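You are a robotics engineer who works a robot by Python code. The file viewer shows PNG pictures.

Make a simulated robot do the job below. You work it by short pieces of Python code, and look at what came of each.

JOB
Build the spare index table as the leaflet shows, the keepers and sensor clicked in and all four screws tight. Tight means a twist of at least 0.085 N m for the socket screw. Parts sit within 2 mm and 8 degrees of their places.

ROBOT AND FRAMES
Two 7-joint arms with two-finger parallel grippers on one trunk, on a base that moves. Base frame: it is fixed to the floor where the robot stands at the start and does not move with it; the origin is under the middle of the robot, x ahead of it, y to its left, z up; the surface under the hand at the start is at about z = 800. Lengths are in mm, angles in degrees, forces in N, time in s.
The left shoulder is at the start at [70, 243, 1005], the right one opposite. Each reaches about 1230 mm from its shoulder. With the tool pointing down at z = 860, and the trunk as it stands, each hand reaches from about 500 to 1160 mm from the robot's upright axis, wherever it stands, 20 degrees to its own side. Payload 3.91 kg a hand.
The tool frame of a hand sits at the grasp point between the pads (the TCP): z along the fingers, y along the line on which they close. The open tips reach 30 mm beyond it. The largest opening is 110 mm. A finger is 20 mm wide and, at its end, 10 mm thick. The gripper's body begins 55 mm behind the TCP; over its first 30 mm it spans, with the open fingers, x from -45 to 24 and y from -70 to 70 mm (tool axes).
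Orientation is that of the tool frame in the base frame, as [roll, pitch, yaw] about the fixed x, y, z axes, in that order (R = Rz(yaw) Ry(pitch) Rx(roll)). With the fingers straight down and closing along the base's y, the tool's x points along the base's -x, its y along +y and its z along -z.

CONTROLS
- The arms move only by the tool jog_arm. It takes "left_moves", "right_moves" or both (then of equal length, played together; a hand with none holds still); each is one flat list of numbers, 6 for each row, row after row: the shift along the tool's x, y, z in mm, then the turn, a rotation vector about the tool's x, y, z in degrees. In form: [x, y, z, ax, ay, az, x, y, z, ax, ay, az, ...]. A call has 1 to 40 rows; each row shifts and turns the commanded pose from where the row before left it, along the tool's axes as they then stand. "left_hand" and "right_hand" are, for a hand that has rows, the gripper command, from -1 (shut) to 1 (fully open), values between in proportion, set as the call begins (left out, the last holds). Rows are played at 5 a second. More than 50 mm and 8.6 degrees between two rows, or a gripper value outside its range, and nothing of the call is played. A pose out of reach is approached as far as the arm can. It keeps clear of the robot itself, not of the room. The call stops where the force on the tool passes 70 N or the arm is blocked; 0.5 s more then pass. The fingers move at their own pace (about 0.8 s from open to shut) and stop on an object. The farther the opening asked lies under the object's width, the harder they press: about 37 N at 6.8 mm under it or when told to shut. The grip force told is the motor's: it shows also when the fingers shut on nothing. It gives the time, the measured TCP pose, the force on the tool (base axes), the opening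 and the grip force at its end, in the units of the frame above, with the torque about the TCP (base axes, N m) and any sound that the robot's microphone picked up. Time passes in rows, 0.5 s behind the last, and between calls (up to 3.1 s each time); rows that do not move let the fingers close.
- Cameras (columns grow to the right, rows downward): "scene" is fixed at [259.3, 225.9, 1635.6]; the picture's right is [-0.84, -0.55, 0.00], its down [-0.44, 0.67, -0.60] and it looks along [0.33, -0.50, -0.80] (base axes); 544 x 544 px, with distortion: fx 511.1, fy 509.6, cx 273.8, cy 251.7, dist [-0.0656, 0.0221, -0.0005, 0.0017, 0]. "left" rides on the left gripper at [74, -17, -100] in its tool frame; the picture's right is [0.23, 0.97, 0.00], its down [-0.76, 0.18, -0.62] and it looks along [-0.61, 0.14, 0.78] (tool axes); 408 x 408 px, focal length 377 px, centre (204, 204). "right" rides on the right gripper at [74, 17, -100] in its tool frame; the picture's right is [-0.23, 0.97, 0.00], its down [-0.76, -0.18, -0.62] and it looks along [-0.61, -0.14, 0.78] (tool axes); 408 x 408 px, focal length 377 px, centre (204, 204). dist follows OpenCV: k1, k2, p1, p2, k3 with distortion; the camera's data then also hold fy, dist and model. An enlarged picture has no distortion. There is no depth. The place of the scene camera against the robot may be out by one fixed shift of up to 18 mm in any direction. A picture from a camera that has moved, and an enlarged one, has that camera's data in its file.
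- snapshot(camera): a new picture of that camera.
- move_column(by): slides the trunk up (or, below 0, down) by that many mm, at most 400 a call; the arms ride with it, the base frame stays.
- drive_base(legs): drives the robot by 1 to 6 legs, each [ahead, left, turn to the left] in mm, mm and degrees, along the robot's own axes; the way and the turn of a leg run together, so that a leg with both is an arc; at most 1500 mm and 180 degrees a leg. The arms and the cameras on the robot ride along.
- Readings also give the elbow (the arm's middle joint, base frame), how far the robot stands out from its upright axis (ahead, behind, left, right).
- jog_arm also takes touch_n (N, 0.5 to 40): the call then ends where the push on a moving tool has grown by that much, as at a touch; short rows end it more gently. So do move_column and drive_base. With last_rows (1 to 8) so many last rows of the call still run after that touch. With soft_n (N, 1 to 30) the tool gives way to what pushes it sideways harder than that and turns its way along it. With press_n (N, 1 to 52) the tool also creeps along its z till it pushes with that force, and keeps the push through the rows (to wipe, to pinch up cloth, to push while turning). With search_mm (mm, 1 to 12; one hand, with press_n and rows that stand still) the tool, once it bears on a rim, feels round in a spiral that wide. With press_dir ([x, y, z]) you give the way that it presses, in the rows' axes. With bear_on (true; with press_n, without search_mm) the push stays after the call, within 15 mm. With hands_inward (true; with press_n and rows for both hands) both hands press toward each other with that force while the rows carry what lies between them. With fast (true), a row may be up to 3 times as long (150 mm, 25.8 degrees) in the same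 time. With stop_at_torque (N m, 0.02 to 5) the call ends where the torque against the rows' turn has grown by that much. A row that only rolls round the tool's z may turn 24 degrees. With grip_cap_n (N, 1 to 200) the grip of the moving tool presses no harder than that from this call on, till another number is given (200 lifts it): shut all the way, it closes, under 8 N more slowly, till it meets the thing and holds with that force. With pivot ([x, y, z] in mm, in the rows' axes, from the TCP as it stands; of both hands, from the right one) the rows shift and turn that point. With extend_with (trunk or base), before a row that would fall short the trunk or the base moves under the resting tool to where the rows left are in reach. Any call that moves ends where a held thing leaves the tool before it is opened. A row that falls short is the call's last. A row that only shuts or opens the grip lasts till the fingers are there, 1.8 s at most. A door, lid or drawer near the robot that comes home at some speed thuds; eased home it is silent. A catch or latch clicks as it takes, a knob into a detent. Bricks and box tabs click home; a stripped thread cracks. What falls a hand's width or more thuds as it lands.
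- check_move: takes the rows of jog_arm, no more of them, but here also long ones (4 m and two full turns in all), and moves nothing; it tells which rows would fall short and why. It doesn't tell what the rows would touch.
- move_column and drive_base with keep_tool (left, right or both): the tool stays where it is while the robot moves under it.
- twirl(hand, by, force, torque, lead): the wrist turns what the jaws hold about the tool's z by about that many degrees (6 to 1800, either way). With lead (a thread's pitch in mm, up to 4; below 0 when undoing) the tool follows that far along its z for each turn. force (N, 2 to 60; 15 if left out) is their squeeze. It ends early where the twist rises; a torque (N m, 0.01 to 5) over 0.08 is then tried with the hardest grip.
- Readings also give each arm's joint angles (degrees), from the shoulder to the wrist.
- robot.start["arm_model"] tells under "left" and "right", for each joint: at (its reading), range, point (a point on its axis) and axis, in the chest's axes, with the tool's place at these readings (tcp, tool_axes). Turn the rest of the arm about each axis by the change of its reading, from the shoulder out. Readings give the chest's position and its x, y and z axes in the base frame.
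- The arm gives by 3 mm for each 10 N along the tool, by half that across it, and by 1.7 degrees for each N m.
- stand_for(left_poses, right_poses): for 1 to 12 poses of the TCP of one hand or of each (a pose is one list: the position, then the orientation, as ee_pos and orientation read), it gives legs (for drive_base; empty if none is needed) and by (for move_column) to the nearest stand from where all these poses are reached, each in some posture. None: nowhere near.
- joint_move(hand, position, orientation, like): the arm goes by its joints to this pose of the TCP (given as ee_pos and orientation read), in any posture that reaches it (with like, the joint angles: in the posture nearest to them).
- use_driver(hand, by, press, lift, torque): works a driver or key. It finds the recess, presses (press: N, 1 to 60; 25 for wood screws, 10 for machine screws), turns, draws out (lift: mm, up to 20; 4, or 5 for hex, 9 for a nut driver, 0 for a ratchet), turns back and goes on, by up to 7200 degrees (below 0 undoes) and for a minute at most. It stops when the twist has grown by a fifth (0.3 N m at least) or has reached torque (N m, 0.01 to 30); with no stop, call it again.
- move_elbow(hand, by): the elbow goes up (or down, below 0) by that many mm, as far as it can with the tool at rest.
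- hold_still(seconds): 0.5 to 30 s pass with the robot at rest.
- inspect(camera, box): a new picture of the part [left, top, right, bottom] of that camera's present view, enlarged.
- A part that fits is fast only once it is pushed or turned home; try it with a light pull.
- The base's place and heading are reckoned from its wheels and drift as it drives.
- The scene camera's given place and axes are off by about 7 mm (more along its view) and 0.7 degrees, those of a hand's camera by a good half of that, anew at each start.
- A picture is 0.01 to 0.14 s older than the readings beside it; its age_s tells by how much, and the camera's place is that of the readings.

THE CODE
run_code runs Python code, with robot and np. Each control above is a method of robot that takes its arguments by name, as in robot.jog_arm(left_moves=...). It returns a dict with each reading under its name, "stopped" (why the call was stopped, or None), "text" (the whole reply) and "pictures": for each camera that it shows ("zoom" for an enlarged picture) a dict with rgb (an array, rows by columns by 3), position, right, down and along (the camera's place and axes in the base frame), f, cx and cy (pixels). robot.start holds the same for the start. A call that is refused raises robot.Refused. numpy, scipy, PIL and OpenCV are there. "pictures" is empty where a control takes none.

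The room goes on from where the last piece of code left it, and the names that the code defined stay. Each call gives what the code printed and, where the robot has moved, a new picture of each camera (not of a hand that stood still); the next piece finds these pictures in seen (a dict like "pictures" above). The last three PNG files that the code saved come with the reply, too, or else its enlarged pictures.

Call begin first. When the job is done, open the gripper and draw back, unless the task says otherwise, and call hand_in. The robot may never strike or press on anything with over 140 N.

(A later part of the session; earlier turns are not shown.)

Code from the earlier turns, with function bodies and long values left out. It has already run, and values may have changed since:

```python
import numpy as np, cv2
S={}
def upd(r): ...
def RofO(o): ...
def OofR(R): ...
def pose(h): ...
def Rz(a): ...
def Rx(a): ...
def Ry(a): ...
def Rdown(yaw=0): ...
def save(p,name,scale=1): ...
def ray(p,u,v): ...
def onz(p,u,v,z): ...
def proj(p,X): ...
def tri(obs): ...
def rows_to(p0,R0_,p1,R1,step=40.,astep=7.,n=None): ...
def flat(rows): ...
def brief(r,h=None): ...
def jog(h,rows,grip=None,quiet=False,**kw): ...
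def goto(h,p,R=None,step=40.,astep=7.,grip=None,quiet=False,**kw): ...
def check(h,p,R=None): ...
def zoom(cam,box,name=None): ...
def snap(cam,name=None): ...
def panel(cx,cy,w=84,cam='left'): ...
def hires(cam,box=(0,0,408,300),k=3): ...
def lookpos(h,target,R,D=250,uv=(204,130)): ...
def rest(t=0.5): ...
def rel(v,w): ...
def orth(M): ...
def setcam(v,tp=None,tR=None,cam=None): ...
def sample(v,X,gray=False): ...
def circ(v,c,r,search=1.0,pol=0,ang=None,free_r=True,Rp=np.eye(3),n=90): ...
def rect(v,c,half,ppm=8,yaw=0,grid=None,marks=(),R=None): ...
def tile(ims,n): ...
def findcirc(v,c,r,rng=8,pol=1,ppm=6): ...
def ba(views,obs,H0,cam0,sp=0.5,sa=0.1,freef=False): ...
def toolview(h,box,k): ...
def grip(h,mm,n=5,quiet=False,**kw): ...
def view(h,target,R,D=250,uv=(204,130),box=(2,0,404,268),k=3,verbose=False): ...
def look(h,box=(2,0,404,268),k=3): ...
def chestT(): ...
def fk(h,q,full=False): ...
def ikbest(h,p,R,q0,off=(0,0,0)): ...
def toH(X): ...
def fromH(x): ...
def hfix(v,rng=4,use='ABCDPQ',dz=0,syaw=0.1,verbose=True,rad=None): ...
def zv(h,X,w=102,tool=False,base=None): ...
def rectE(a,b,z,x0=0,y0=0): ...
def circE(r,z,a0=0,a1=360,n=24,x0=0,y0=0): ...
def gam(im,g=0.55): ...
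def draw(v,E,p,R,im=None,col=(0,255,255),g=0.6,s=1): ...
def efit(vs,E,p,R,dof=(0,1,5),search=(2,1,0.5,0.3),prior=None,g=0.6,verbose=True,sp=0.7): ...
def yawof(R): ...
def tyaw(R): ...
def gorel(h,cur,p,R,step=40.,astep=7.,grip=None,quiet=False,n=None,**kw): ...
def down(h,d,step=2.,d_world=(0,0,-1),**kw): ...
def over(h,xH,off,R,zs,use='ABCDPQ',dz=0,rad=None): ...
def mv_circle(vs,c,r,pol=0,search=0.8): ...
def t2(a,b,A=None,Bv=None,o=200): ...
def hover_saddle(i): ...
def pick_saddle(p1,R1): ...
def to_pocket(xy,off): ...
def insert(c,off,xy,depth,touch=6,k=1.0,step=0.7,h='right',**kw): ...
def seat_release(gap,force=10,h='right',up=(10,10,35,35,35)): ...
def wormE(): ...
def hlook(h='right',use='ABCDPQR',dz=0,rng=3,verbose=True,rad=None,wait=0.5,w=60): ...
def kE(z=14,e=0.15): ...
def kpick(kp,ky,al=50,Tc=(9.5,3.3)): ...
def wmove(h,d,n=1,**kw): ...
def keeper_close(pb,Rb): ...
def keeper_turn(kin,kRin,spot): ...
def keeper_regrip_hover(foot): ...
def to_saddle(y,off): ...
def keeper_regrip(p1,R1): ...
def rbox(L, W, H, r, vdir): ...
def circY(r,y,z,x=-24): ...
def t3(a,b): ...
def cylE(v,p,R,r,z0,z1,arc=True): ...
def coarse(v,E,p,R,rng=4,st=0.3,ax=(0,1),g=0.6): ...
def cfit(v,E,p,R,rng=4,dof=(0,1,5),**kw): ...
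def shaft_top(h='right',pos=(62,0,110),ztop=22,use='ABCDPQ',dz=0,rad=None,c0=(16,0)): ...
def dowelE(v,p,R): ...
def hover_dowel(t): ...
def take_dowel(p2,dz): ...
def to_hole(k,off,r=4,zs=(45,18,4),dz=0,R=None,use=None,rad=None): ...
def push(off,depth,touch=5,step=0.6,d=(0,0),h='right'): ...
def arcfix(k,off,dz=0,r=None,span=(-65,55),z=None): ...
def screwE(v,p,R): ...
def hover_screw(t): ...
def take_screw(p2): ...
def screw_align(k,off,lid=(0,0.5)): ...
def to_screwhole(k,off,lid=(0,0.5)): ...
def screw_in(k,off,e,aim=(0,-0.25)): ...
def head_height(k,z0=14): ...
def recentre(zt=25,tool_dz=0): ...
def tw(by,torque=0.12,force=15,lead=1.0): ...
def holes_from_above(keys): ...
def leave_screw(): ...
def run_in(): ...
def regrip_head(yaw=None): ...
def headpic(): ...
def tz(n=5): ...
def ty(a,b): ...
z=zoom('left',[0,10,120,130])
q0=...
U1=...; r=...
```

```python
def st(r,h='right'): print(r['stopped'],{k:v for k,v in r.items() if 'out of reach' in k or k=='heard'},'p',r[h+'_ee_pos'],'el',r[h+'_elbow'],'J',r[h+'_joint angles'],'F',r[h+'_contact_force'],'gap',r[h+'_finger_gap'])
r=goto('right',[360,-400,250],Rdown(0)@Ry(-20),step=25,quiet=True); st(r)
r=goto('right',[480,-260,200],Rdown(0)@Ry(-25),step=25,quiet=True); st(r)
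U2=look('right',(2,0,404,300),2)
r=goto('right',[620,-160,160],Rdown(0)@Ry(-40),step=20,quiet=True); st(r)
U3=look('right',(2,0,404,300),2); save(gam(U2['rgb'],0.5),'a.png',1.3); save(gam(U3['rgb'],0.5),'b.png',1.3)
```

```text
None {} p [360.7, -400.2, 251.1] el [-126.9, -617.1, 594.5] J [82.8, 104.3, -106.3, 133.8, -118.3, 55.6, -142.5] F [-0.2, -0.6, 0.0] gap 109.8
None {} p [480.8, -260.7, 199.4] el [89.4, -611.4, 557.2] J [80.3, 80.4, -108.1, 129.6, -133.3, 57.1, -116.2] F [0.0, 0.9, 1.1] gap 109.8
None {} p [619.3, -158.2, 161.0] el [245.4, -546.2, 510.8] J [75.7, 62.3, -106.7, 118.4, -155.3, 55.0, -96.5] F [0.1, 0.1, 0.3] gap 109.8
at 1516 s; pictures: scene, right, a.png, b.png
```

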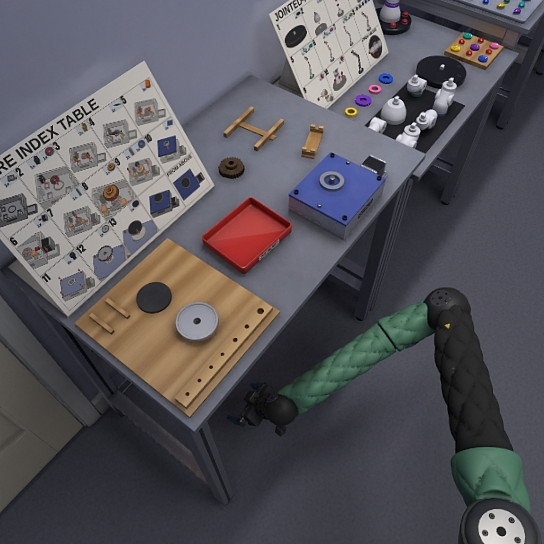

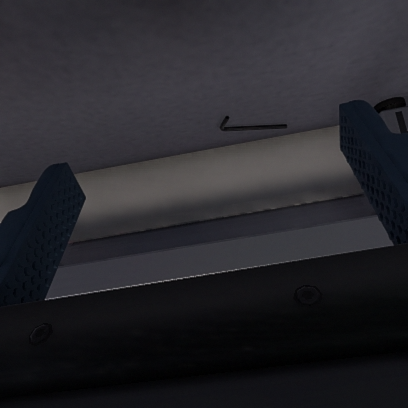

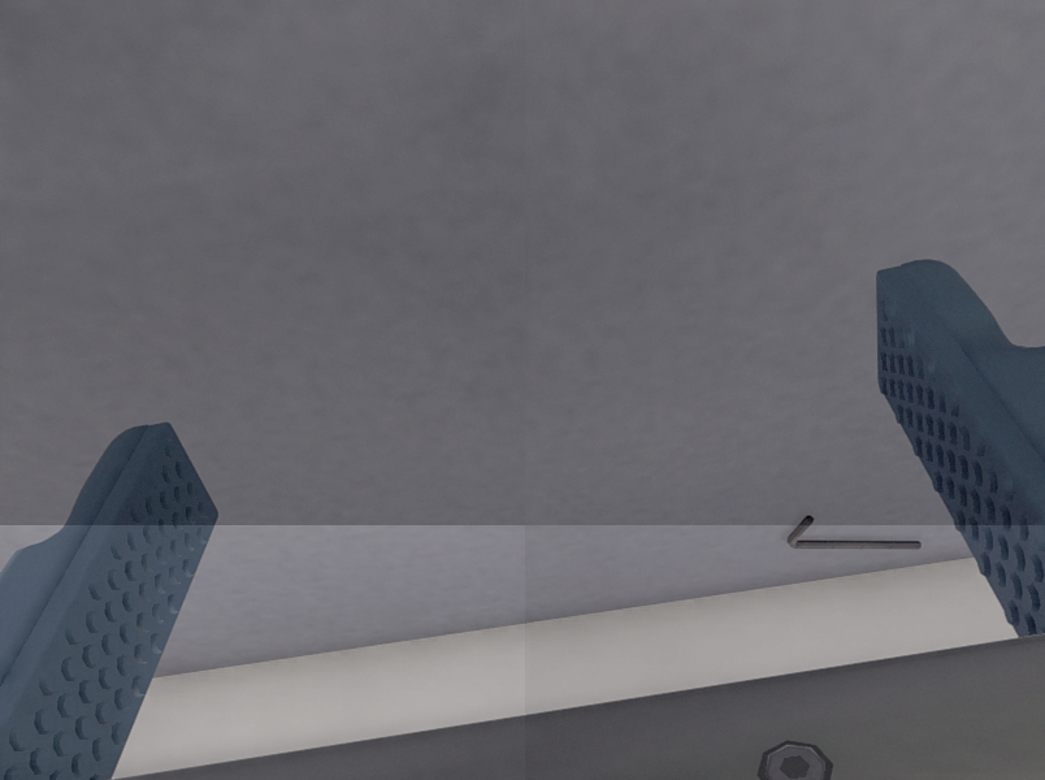

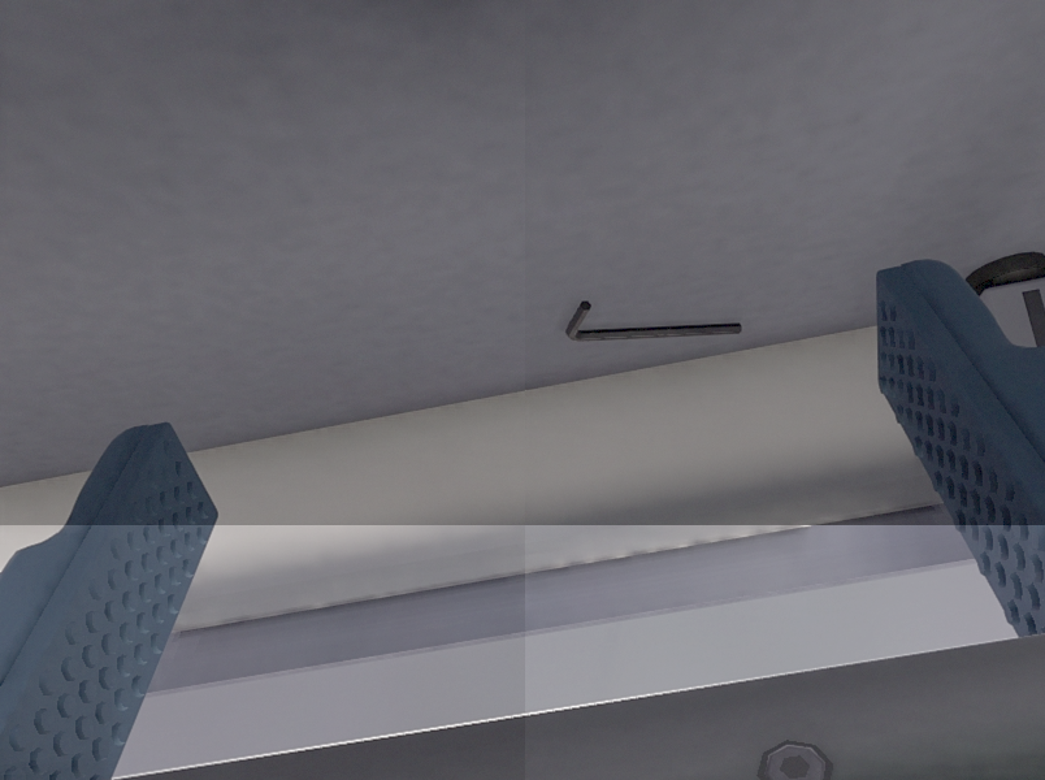

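```python
import os
t=open('lib.py').read(); i=t.find('def gam')
print(t[7500:i])
import inspect as _i
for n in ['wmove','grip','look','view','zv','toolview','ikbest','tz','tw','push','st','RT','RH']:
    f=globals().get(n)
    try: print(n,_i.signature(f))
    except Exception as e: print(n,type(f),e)
save(gam(U3['rgb'],0.6),'a.png',1.3); save(gam(U1['rgb'],0.6),'b.png',1.3); save(gam(U2['rgb'],0.6),'c.png',1.3)
```

```text
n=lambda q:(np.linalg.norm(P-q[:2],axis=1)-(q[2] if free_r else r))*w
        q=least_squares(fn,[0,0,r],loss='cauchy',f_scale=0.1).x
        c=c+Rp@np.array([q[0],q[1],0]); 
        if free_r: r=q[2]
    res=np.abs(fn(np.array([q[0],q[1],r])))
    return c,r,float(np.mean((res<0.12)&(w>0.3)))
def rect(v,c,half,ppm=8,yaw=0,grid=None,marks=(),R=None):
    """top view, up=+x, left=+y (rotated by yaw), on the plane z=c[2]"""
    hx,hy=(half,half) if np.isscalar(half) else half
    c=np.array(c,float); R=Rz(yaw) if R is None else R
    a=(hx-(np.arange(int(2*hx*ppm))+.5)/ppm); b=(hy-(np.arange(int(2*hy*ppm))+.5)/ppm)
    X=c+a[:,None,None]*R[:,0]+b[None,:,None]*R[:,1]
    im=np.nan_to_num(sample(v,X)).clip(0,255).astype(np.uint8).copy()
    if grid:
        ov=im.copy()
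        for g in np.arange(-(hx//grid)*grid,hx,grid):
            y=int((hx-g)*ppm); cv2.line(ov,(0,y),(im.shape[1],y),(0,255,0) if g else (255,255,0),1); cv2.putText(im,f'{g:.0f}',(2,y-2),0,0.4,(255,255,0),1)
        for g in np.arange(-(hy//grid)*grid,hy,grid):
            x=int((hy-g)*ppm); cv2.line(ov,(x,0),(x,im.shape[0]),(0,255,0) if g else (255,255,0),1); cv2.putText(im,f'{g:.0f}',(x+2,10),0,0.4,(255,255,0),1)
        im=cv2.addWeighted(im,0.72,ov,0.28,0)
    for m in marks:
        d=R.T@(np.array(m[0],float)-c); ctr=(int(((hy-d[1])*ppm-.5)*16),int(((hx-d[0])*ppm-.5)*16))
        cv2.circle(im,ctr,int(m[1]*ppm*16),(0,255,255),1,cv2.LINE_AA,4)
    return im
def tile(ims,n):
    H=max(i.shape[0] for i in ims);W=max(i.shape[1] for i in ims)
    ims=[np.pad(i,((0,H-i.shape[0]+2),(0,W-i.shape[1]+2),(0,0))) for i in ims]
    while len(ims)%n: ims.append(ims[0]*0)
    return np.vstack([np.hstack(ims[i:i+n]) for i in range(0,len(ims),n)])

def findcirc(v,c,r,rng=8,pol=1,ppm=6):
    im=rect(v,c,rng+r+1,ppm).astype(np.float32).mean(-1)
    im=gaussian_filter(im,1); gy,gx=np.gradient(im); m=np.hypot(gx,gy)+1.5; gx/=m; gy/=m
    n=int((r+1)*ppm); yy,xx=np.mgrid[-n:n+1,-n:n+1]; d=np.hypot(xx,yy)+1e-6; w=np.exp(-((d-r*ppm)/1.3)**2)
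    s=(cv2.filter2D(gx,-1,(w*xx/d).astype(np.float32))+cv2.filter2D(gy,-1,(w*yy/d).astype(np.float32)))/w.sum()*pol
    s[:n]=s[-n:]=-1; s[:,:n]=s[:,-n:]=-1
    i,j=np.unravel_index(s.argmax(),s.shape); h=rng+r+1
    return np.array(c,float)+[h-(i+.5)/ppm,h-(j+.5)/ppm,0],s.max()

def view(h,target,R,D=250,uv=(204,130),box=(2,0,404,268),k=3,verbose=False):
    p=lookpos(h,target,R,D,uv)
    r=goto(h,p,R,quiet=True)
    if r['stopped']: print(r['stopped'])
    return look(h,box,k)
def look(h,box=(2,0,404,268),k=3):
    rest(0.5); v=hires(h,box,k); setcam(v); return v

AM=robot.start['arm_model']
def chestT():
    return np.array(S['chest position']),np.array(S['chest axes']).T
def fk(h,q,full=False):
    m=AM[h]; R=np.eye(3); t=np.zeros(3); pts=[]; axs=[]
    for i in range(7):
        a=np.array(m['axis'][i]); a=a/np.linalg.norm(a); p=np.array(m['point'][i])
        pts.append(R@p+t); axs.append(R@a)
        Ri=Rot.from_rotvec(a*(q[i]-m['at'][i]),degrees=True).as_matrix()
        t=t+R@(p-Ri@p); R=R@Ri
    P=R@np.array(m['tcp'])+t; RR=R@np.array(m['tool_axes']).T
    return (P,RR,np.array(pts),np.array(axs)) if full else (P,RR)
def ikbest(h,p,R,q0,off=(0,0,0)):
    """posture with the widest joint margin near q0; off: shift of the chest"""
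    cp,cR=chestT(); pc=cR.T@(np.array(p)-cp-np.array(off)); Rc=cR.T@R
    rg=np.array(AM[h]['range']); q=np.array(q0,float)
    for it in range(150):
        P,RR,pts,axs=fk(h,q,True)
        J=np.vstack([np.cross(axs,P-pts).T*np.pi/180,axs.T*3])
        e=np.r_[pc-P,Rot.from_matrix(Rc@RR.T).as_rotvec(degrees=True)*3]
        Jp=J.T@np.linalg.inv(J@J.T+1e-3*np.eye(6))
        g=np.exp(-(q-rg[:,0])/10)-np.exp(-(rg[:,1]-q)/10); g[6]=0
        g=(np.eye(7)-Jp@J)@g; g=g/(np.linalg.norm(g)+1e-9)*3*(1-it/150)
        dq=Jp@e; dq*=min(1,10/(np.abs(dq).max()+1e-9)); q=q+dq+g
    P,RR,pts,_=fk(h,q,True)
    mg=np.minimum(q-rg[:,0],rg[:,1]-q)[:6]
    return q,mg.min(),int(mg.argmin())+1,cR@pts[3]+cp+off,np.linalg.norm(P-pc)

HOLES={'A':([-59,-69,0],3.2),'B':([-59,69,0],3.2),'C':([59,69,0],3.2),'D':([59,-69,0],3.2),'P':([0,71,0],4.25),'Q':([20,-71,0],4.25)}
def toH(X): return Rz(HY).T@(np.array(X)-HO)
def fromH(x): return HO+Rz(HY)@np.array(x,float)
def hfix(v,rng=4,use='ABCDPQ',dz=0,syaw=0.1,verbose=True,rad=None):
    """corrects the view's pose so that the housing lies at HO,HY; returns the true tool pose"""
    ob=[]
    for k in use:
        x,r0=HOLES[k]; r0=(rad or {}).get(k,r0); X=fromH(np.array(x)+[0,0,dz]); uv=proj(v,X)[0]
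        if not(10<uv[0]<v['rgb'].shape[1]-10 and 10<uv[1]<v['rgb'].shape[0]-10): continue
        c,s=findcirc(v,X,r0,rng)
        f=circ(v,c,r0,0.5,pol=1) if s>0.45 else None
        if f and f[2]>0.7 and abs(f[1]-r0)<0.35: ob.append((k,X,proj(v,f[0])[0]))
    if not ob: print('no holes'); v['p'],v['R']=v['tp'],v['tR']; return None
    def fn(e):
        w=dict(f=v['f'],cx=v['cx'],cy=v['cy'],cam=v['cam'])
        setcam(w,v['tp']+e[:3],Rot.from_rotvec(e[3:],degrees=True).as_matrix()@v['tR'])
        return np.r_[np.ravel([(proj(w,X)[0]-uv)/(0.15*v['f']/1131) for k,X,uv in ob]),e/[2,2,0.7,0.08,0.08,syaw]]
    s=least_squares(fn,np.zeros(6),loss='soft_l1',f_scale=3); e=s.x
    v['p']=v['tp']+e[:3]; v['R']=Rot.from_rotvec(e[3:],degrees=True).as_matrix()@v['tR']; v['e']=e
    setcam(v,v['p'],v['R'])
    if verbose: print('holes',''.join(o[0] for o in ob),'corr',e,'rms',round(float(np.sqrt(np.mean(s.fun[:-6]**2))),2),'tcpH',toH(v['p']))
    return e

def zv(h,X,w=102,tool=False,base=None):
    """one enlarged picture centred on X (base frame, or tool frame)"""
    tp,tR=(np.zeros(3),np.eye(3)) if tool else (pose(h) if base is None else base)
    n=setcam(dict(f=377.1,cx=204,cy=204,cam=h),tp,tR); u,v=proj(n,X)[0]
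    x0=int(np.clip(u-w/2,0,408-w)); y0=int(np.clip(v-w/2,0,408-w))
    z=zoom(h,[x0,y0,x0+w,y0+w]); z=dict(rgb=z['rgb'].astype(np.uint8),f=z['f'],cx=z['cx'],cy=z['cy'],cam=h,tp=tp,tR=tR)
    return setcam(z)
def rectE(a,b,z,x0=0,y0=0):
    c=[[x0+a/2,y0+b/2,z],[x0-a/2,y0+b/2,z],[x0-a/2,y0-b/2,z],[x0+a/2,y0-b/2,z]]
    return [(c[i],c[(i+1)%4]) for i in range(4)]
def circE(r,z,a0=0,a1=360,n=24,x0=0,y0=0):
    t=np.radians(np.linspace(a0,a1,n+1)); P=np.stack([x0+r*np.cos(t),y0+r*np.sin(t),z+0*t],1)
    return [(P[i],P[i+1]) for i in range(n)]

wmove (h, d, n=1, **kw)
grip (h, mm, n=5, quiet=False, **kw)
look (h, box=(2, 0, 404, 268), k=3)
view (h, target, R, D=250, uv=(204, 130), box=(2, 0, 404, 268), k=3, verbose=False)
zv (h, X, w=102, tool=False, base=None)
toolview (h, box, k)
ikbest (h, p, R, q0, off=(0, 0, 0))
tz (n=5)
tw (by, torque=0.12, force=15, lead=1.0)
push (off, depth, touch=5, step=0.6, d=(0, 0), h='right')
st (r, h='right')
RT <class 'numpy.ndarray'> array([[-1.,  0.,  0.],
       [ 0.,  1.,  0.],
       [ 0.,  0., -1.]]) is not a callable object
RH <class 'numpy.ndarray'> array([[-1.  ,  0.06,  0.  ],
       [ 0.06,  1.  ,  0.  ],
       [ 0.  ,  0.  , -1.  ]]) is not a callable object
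at 1516 s; pictures: a.png, b.png, c.png
```

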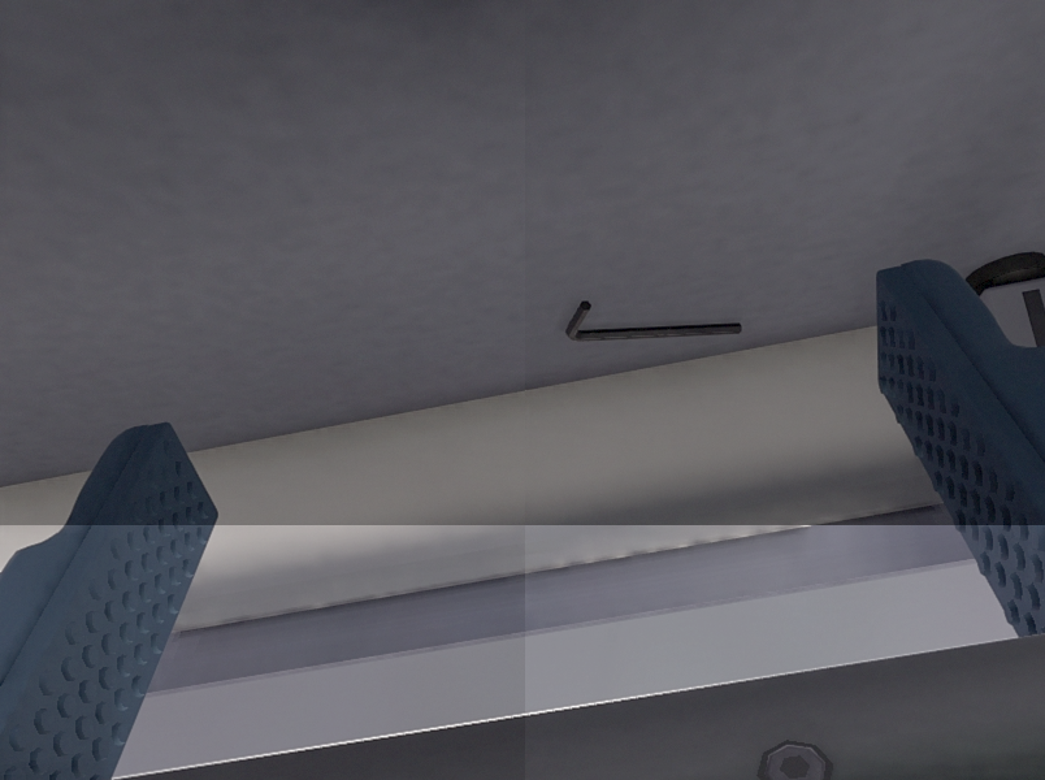

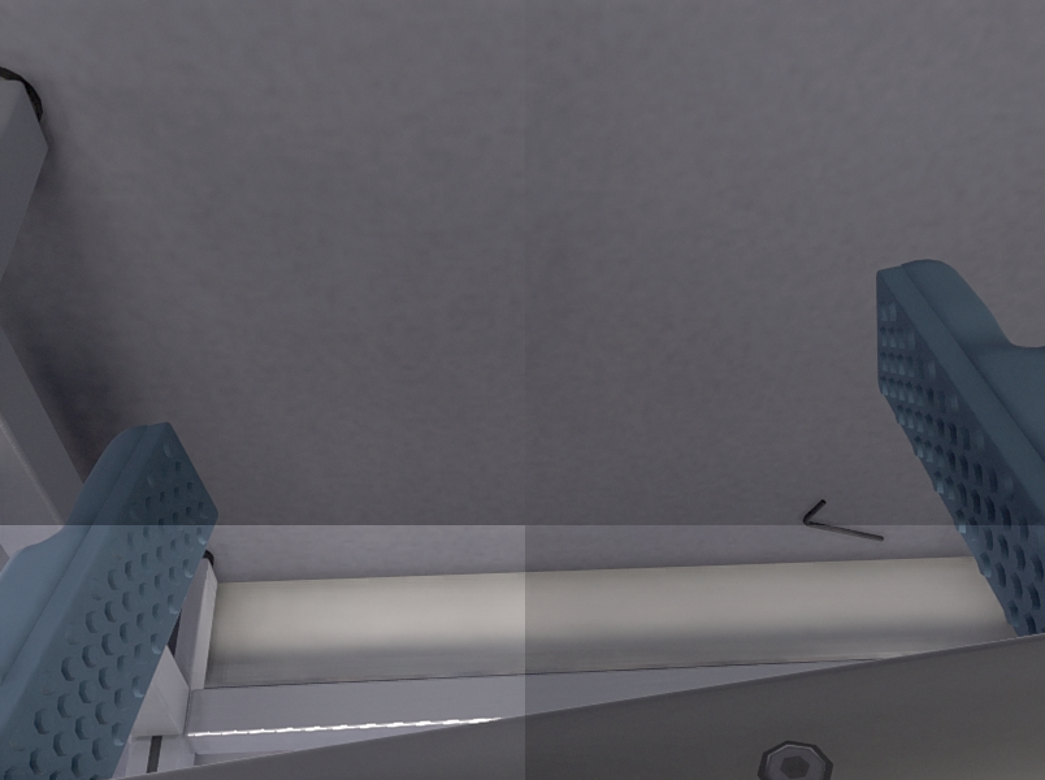

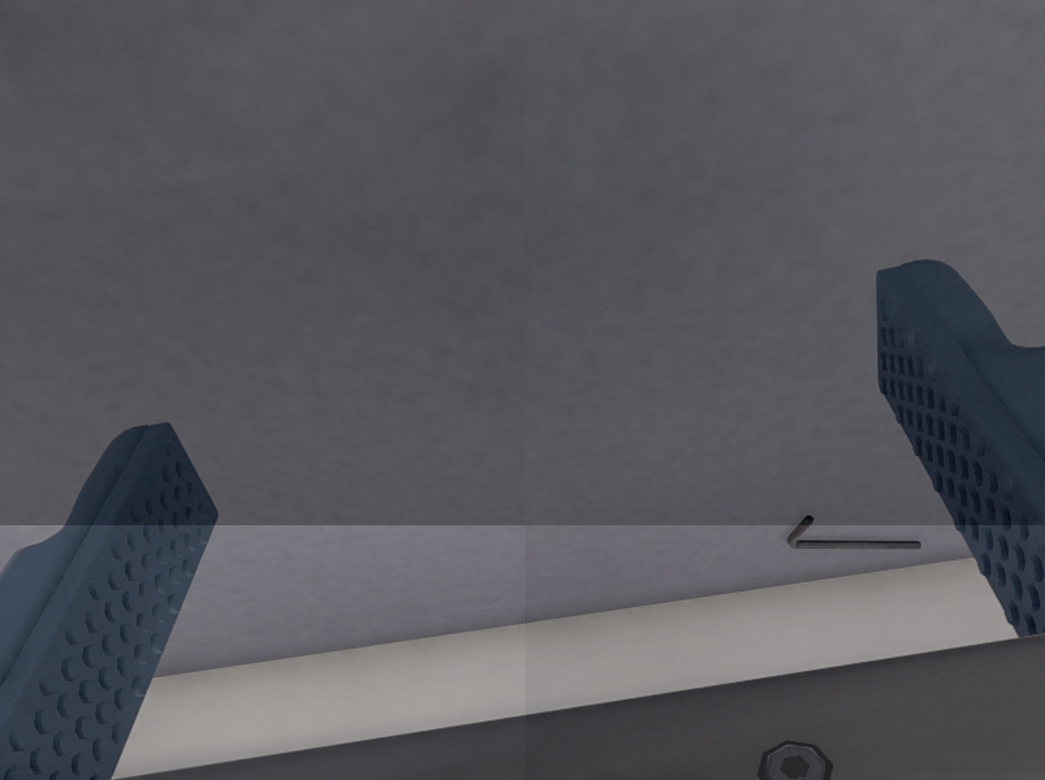

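```python
s=1/1.3
for n,a,b in [('short',(586,305),(810,519)),('bend',(572,336),(792,543)),('long',(741,328),(920,545))]:
    print(n,tri([(U3,a[0]*s,a[1]*s),(U2,b[0]*s,b[1]*s)]),onz(U3,a[0]*s,a[1]*s,2.5),onz(U2,b[0]*s,b[1]*s,2.5))
print('U1',onz(U1,823*s,502*s,2.5),onz(U1,806*s,521*s,2.5),onz(U1,882*s,538*s,2.5))
for v in (U1,U2,U3): print(v['position'],v['along'])
print('base',onz(U3,0,487*s,0),onz(U3,875*s,324*s,0),onz(U1,220*s,582*s,0),onz(U1,960*s,557*s,0))
def plane(v,a,b):
    o,d1=ray(v,a[0]*s,a[1]*s); o,d2=ray(v,b[0]*s,b[1]*s); n=np.cross(d1,d2); n/=np.linalg.norm(n); return n,n@o
def line_at(p1,p2,y):
    return np.linalg.solve(np.array([p1[0],p2[0],[0,1,0]]),[p1[1],p2[1],y])
for nm,a,b in [('low back',((180,633),(940,505)),((205,688),(900,657))),('low front',((150,695),(975,560)),((205,688),(900,657))),('top',((115,778),(1020,636)),((190,735),(500,720)))]:
    print(nm,[line_at(plane(U3,*a),plane(U1,*b),y) for y in (-400,-200,0)])
print(S['right_ee_pos'],S['right_orientation'])
```

```text
short (array([ 905.85, -160.82,    2.63]), [0.81, 0.81]) [ 908.08 -160.78    2.5 ] [ 904.3  -161.13    2.5 ]
bend (array([ 930.24, -171.18,    5.21]), [1.24, 1.24]) [ 939.86 -171.54    2.5 ] [ 933.23 -171.      2.5 ]
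long (array([971.54, -88.88,   3.02]), [0.99, 0.99]) [975.48 -88.2    2.5 ] [970.35 -89.37   2.5 ]
U1 [ 906.16 -160.28    2.5 ] [ 933.85 -169.33    2.5 ] [970.22 -88.73   2.5 ]
[ 209.06 -453.11  506.1 ] [ 0.82  0.03 -0.58]
[ 365.89 -240.27  263.46] [ 0.87 -0.15 -0.47]
[ 490.25 -141.47  190.66] [ 0.97 -0.14 -0.21]
base [ 988.69 -521.28    0.  ] [1016.63  -14.11    0.  ] [ 972.76 -708.82    0.  ] [1017.23    3.57    0.  ]
low back [array([1001.53, -400.  ,  102.65]), array([1013.22, -200.  ,  102.58]), array([1024.92,    0.  ,  102.5 ])]
low front [array([ 922.91, -400.  ,  142.83]), array([ 934.89, -200.  ,  142.61]), array([946.87,   0.  , 142.39])]
top [array([ 930.9 , -400.  ,  178.39]), array([ 943.08, -200.  ,  178.08]), array([955.26,   0.  , 177.76])]
[618.5, -161.4, 160.9] [180.0, 40.3, 180.0]
at 1516 s; pictures: none, as the robot has not moved
```

```python
Rk=Rdown(-24.6)@Ry(-25)
print(Rk, OofR(Rk))
pk=np.array([905,-158,32.])
r=check('right',pk+[-60,25,60],Rk); r=check('right',pk,Rk)
for off in [(0,0,0),(100,0,0),(160,0,0),(160,-100,0),(100,-100,0),(100,80,0)]:
    print(off,ikbest('right',pk,Rk,S['right_joint angles'],off))
sc=snap('scene','a.png')
```

```text
[[-0.82  0.42  0.38]
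 [ 0.38  0.91 -0.18]
 [-0.42  0.   -0.91]] [180.   25.  155.4]
every row is in reach
every row is in reach
(0, 0, 0) (array([  70.08,   29.95,  -98.87,   57.62, -120.73,   52.82, -111.68]), np.float64(43.27438330332734), 5, array([ 423.83, -319.45,  418.45]), np.float64(0.0019894480114651786))
(100, 0, 0) (array([  70.75,   39.37, -102.47,   77.68, -128.33,   56.08,  -98.45]), np.float64(35.66753737437864), 5, array([ 481.92, -396.22,  436.89]), np.float64(0.0051021777876892925))
(160, 0, 0) (array([  70.65,   43.89, -104.08,   87.36, -132.59,   58.14,  -92.26]), np.float64(31.41165977793301), 5, array([ 516.44, -430.24,  443.96]), np.float64(0.00529122304342635))
(160, -100, 0) (array([  72.28,   36.24, -106.57,   87.21, -132.72,   61.88,  -85.41]), np.float64(31.27908936494873), 5, array([ 560.39, -472.22,  440.58]), np.float64(0.00489032354133728))
(100, -100, 0) (array([  72.05,   32.29, -104.65,   77.53, -128.91,   59.5 ,  -91.88]), np.float64(35.0898717911804), 5, array([ 518.34, -439.7 ,  434.02]), np.float64(0.005770982013361973))
(100, 80, 0) (array([  69.27,   44.21, -100.08,   76.18, -126.84,   53.11, -105.  ]), np.float64(37.16195742742629), 5, array([ 452.25, -352.18,  437.59]), np.float64(0.004801542545670119))
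at 1516 s; pictures: scene, a.png
```

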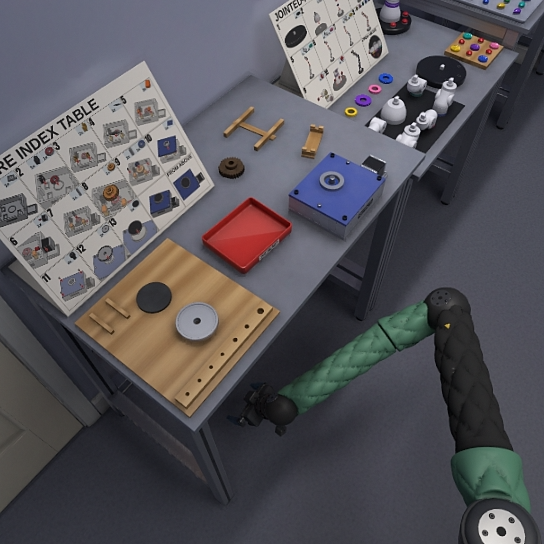

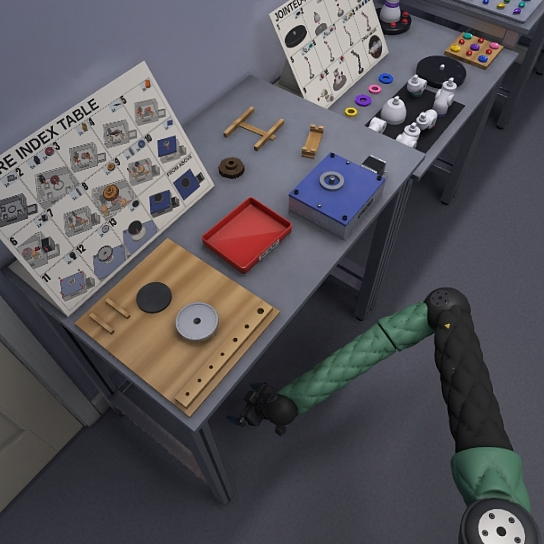

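```python
r=goto('right',[760,-120,130],Rk,step=20,astep=4,touch_n=10); print(r['right_elbow'],r['right_joint angles'])
V1=look('right',(2,0,404,300),2); save(gam(V1['rgb'],0.6),'a.png',1.2)
r=goto('right',[840,-135,75],Rk,step=15,astep=4,touch_n=8); print(r['right_elbow'],r['right_joint angles'])
V2=look('right',(2,0,404,268),3); save(gam(V2['rgb'],0.6),'b.png')
```

```text
right: p=[ 759.7 -118.1  131. ] o=[179.9  25.  155.4] F=[ 0.4 -0.4 -0.4] T=[-0.01  0.01 -0.04] gap=109.8 g=0.1 t= 1522.8   {"right joints allow a turn about the tool's z of": [300.0, -90.0]}
[372.5, -432.8, 485.6] [76.2, 44.2, -101.2, 93.6, -129.0, 66.0, -92.7]
right: p=[ 841.2 -137.    73.2] o=[179.9  25.  155.2] F=[-0.3 -0.9  0.1] T=[-0.02  0.   -0.01] gap=109.8 g=0.0 t= 1527.6   {"right joints allow a turn about the tool's z of": [300.0, -80.0]}
[406.3, -383.0, 460.0] [74.1, 37.4, -101.7, 76.6, -125.4, 58.8, -100.0]
at 1528 s; pictures: scene, right, a.png, b.png
```

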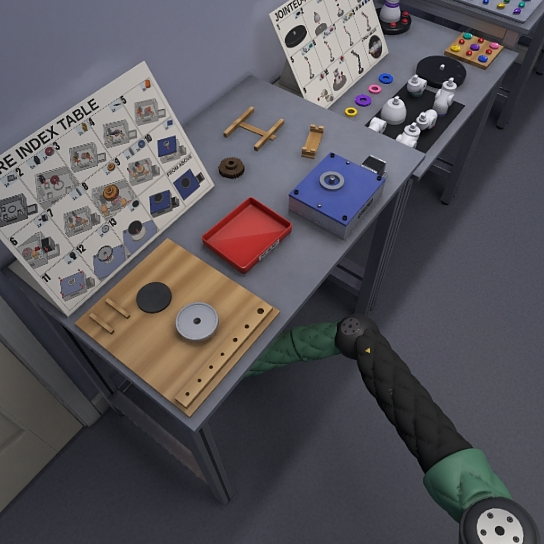

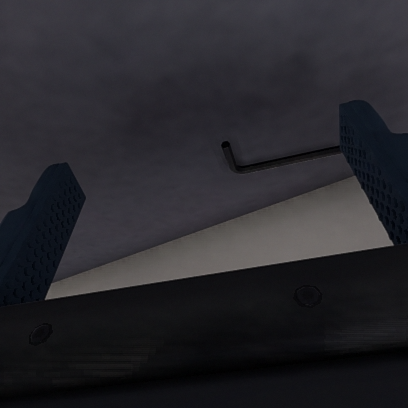

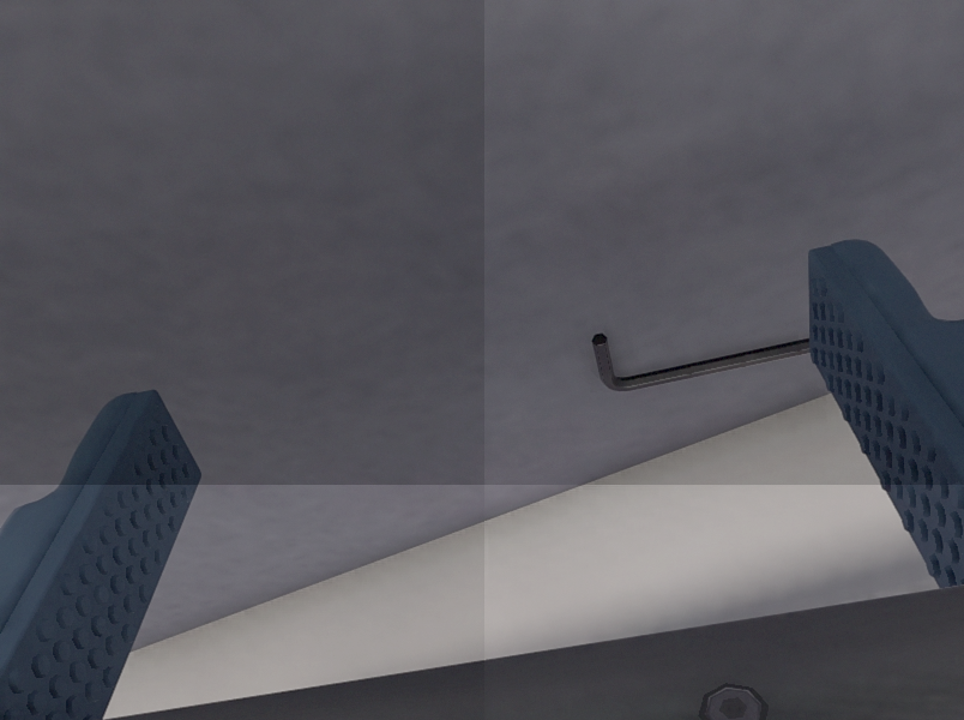

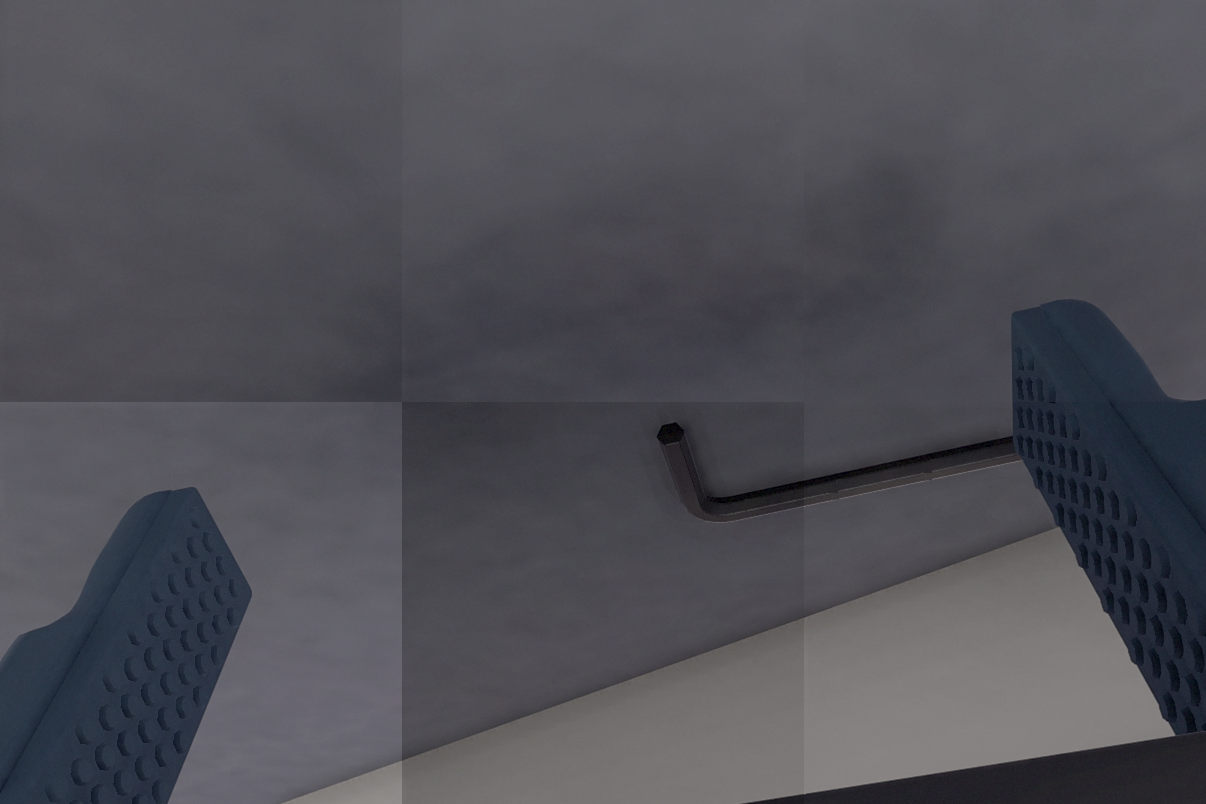

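```python
print(tri([(V1,599.5/1.2,339/1.2),(V2,670.5,433)]), onz(V2,670.5,433,2.5), onz(V2,712,513,5))
# key frame: origin at the meeting of the two axes; x along the long leg (to its tip), y along the short leg, z normal
def keyE(sgn=1,a0=8,long_=True,short=True,faces='top'):
    E=[]; c=2.887; h=1.443
    L=[(c,0),(-c,0),(h,2.5*sgn),(-h,2.5*sgn)]
    for o,z in L:
        if long_: E.append(([a0,o,z],[91.5,o,z]))
        if short: E.append(([o,a0,z],[o,33.5,z]))
    return E
def hexE(axis,at):
    P=[(2.887*np.cos(a),2.887*np.sin(a)) for a in np.radians(np.arange(0,361,60))]
    P=[[at,a,b] if axis==0 else [a,at,b] for a,b in P]; return [(P[i],P[i+1]) for i in range(6)]
tip=onz(V2,670.5,433,2.5); RK=Rz(65.4); pK=tip-RK@[0,33.5,0]
E=keyE(1)+hexE(1,33.5)
pK,RK=efit(V2,E,pK,RK,dof=(0,1,5),search=(1,0.5,0.3)); print(yawof(RK),pK+RK@[0,33.5,0],pK+RK@[91.5,0,0])
im=draw(V2,E,pK,RK); save(im[330:600,600:1100],'a.png',2)
Rk=Rdown(yawof(RK)-90)@Ry(-25)
low=np.array([10,0,30.])
print(Rk@low)
r=goto('right',[850,-135,50],Rk,step=10,grip=2*24/110-1,touch_n=6)
r=down('right',25,1.0,touch_n=2.5); rest(0.6); p,R=pose('right'); print('low corner',p+R@low,S['right_mean force'])
r=wmove('right',[0,0,12],2)
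```

```text
(array([ 901.67, -157.46,    7.26]), [0.57, 0.57]) [ 906.64 -160.19    2.5 ] [ 934.63 -168.39    5.  ]
fit dx [ 0.8  -1.82  0.    0.    0.    1.53] inl 0.79 p [ 939.09 -174.16    2.5 ] o [ 0.    0.   66.93]
66.9307688111476 [ 908.27 -161.03    2.5 ] [974.95 -89.98   2.5 ]
[  3.33  -1.42 -31.42]
right: p=[ 849.4 -133.5   50.2] o=[-179.5   25.2  157.2] F=[-0.9  0.1  0.3] T=[-0.01  0.01  0.01] gap=24.2 g=0.0 t= 1529.5   {"right joints allow a turn about the tool's z of": [300.0, -80.0]}
right: p=[ 849.7 -134.7   29.6] o=[-179.6   25.2  157.2] F=[-0.8 -0.1  1.6] T=[ 0.01 -0.02  0.01] gap=24.2 g=0.0 t= 1534.7 STOP: stopped in row 23 (right hand): the force on the tool changed by as much as was asked; the commanded pose now lies on the row's line, as far along as the tool got {"right joints allow a turn about the tool's z of": [300.0, -80.0], 'stopped in row 23 (right hand)': "the force on the tool changed by as much as was asked; the commanded pose now lies on the row's line, as far along as the tool got"}
low corner [ 853.03 -136.38   -1.8 ] [-0.68, 0.41, 1.62]
right: p=[ 850.8 -134.4   43.3] o=[-179.5   25.2  157.2] F=[-0.6  1.   0.6] T=[ 0.   -0.01  0.02] gap=24.2 g=0.0 t= 1535.9   {"right joints allow a turn about the tool's z of": [300.0, -80.0]}
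at 1536 s; pictures: scene, right, a.png
```

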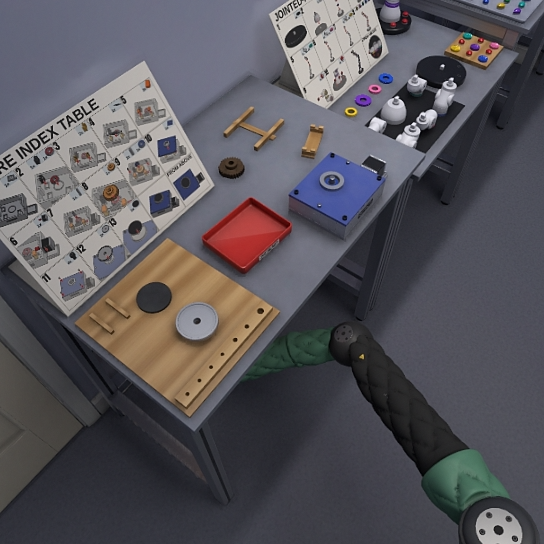

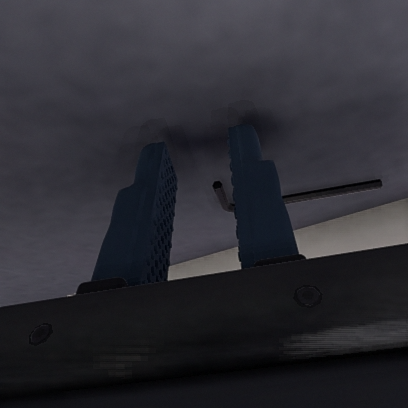

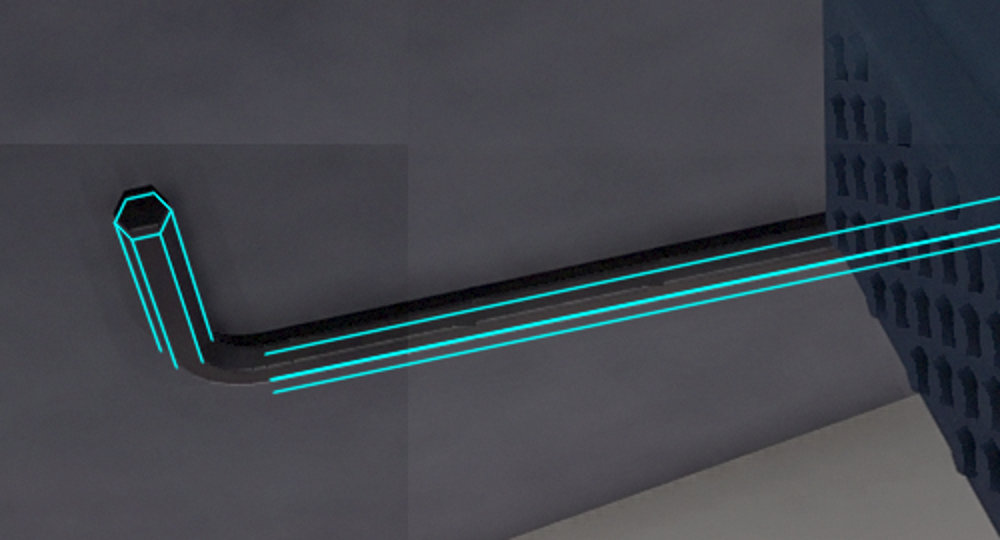

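```python
r=goto('right',[908,-161,42],Rk,step=4,touch_n=4)
V3=look('right',(100,60,400,260),4)
save(gam(V3['rgb'],0.55),'a.png')
print(pose('right')[0])
```

```text
right: p=[ 906.6 -158.8   42.6] o=[-179.7   25.1  157. ] F=[ 0.8  0.  -0.2] T=[-0.01  0.01  0.  ] gap=24.2 g=0.0 t= 1539.6   {"right joints allow a turn about the tool's z of": [310.0, -60.0]}
[ 906.6 -159.    42.5]
at 1540 s; pictures: scene, right, a.png
```

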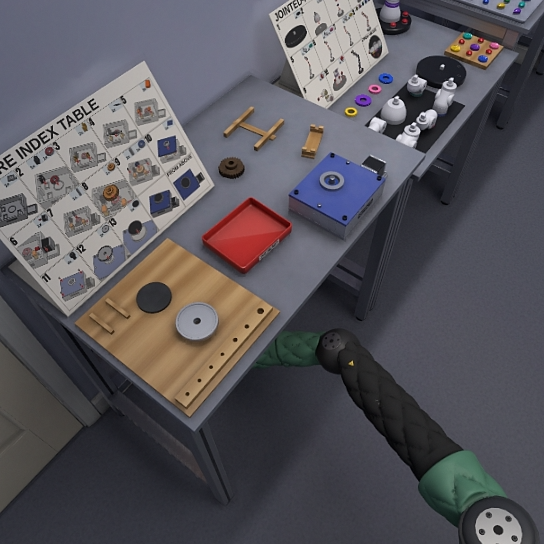

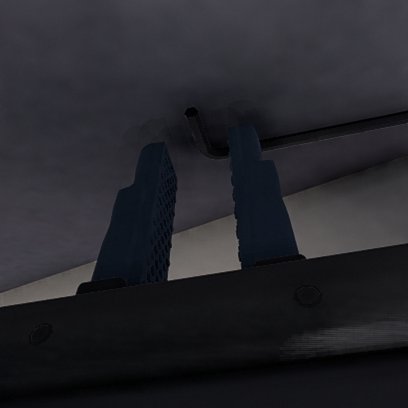

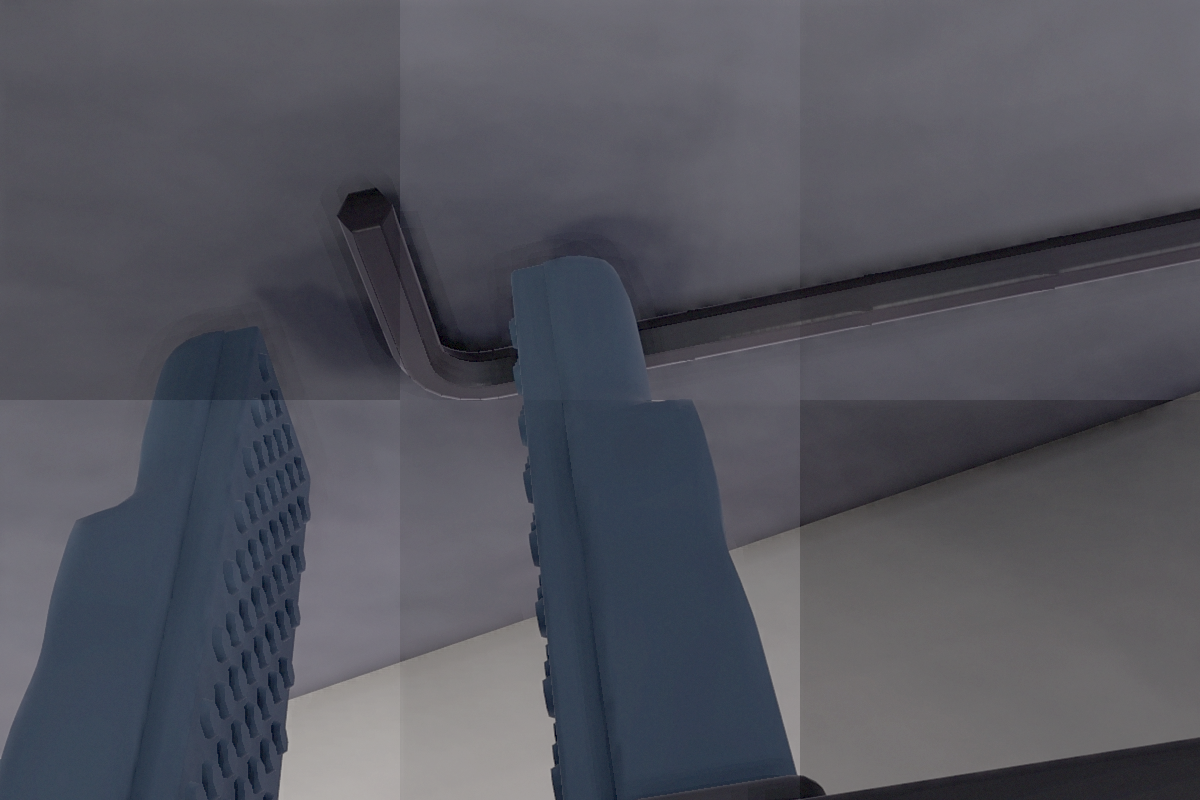

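```python
tip=onz(V3,365,210,2.0); p,R=pose('right'); lc=p+R@low; print(tip,lc,onz(V3,700,337,4.5),onz(V3,1190,240,4.5))
d=Rz(-23)@np.array([1,0,0]); tg=tip+d*6-R@low; tg[2]=36
print(tg)
r=goto('right',tg,Rk,step=2,touch_n=3)
r=down('right',9,0.6,touch_n=2); rest(0.6); print(S['right_ee_pos'],S['right_mean force'])
save(gam(look('right',(100,60,400,260),4)['rgb'],0.55),'a.png')
```

```text
[ 907.46 -160.21    2.  ] [ 909.87 -160.56   11.08] [ 947.9  -142.57    4.5 ] [969.08 -93.15   4.5 ]
[ 909.71 -161.     36.  ]
right: p=[ 909.8 -161.6   35.2] o=[179.4  24.8 156.7] F=[-0.2 -0.2  0.9] T=[ 0.02 -0.02 -0.02] gap=24.2 g=0.0 t= 1541.3   {"right joints allow a turn about the tool's z of": [310.0, -60.0]}
right: p=[ 910.9 -161.7   31. ] o=[179.6  24.8 156.9] F=[-1.1 -0.5  2.1] T=[-0.05  0.07 -0.03] gap=24.6 g=1.0 t= 1543.8 STOP: stopped in row 10 (right hand): the force on the tool changed by as much as was asked; the commanded pose now lies on the row's line, as far along as the tool got {"right joints allow a turn about the tool's z of": [310.0, -60.0], 'stopped in row 10 (right hand)': "the force on the tool changed by as much as was asked; the commanded pose now lies on the row's line, as far along as the tool got"}
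[910.9, -161.7, 31.0] [-0.86, -0.11, 1.44]
at 1545 s; pictures: scene, right, a.png
```

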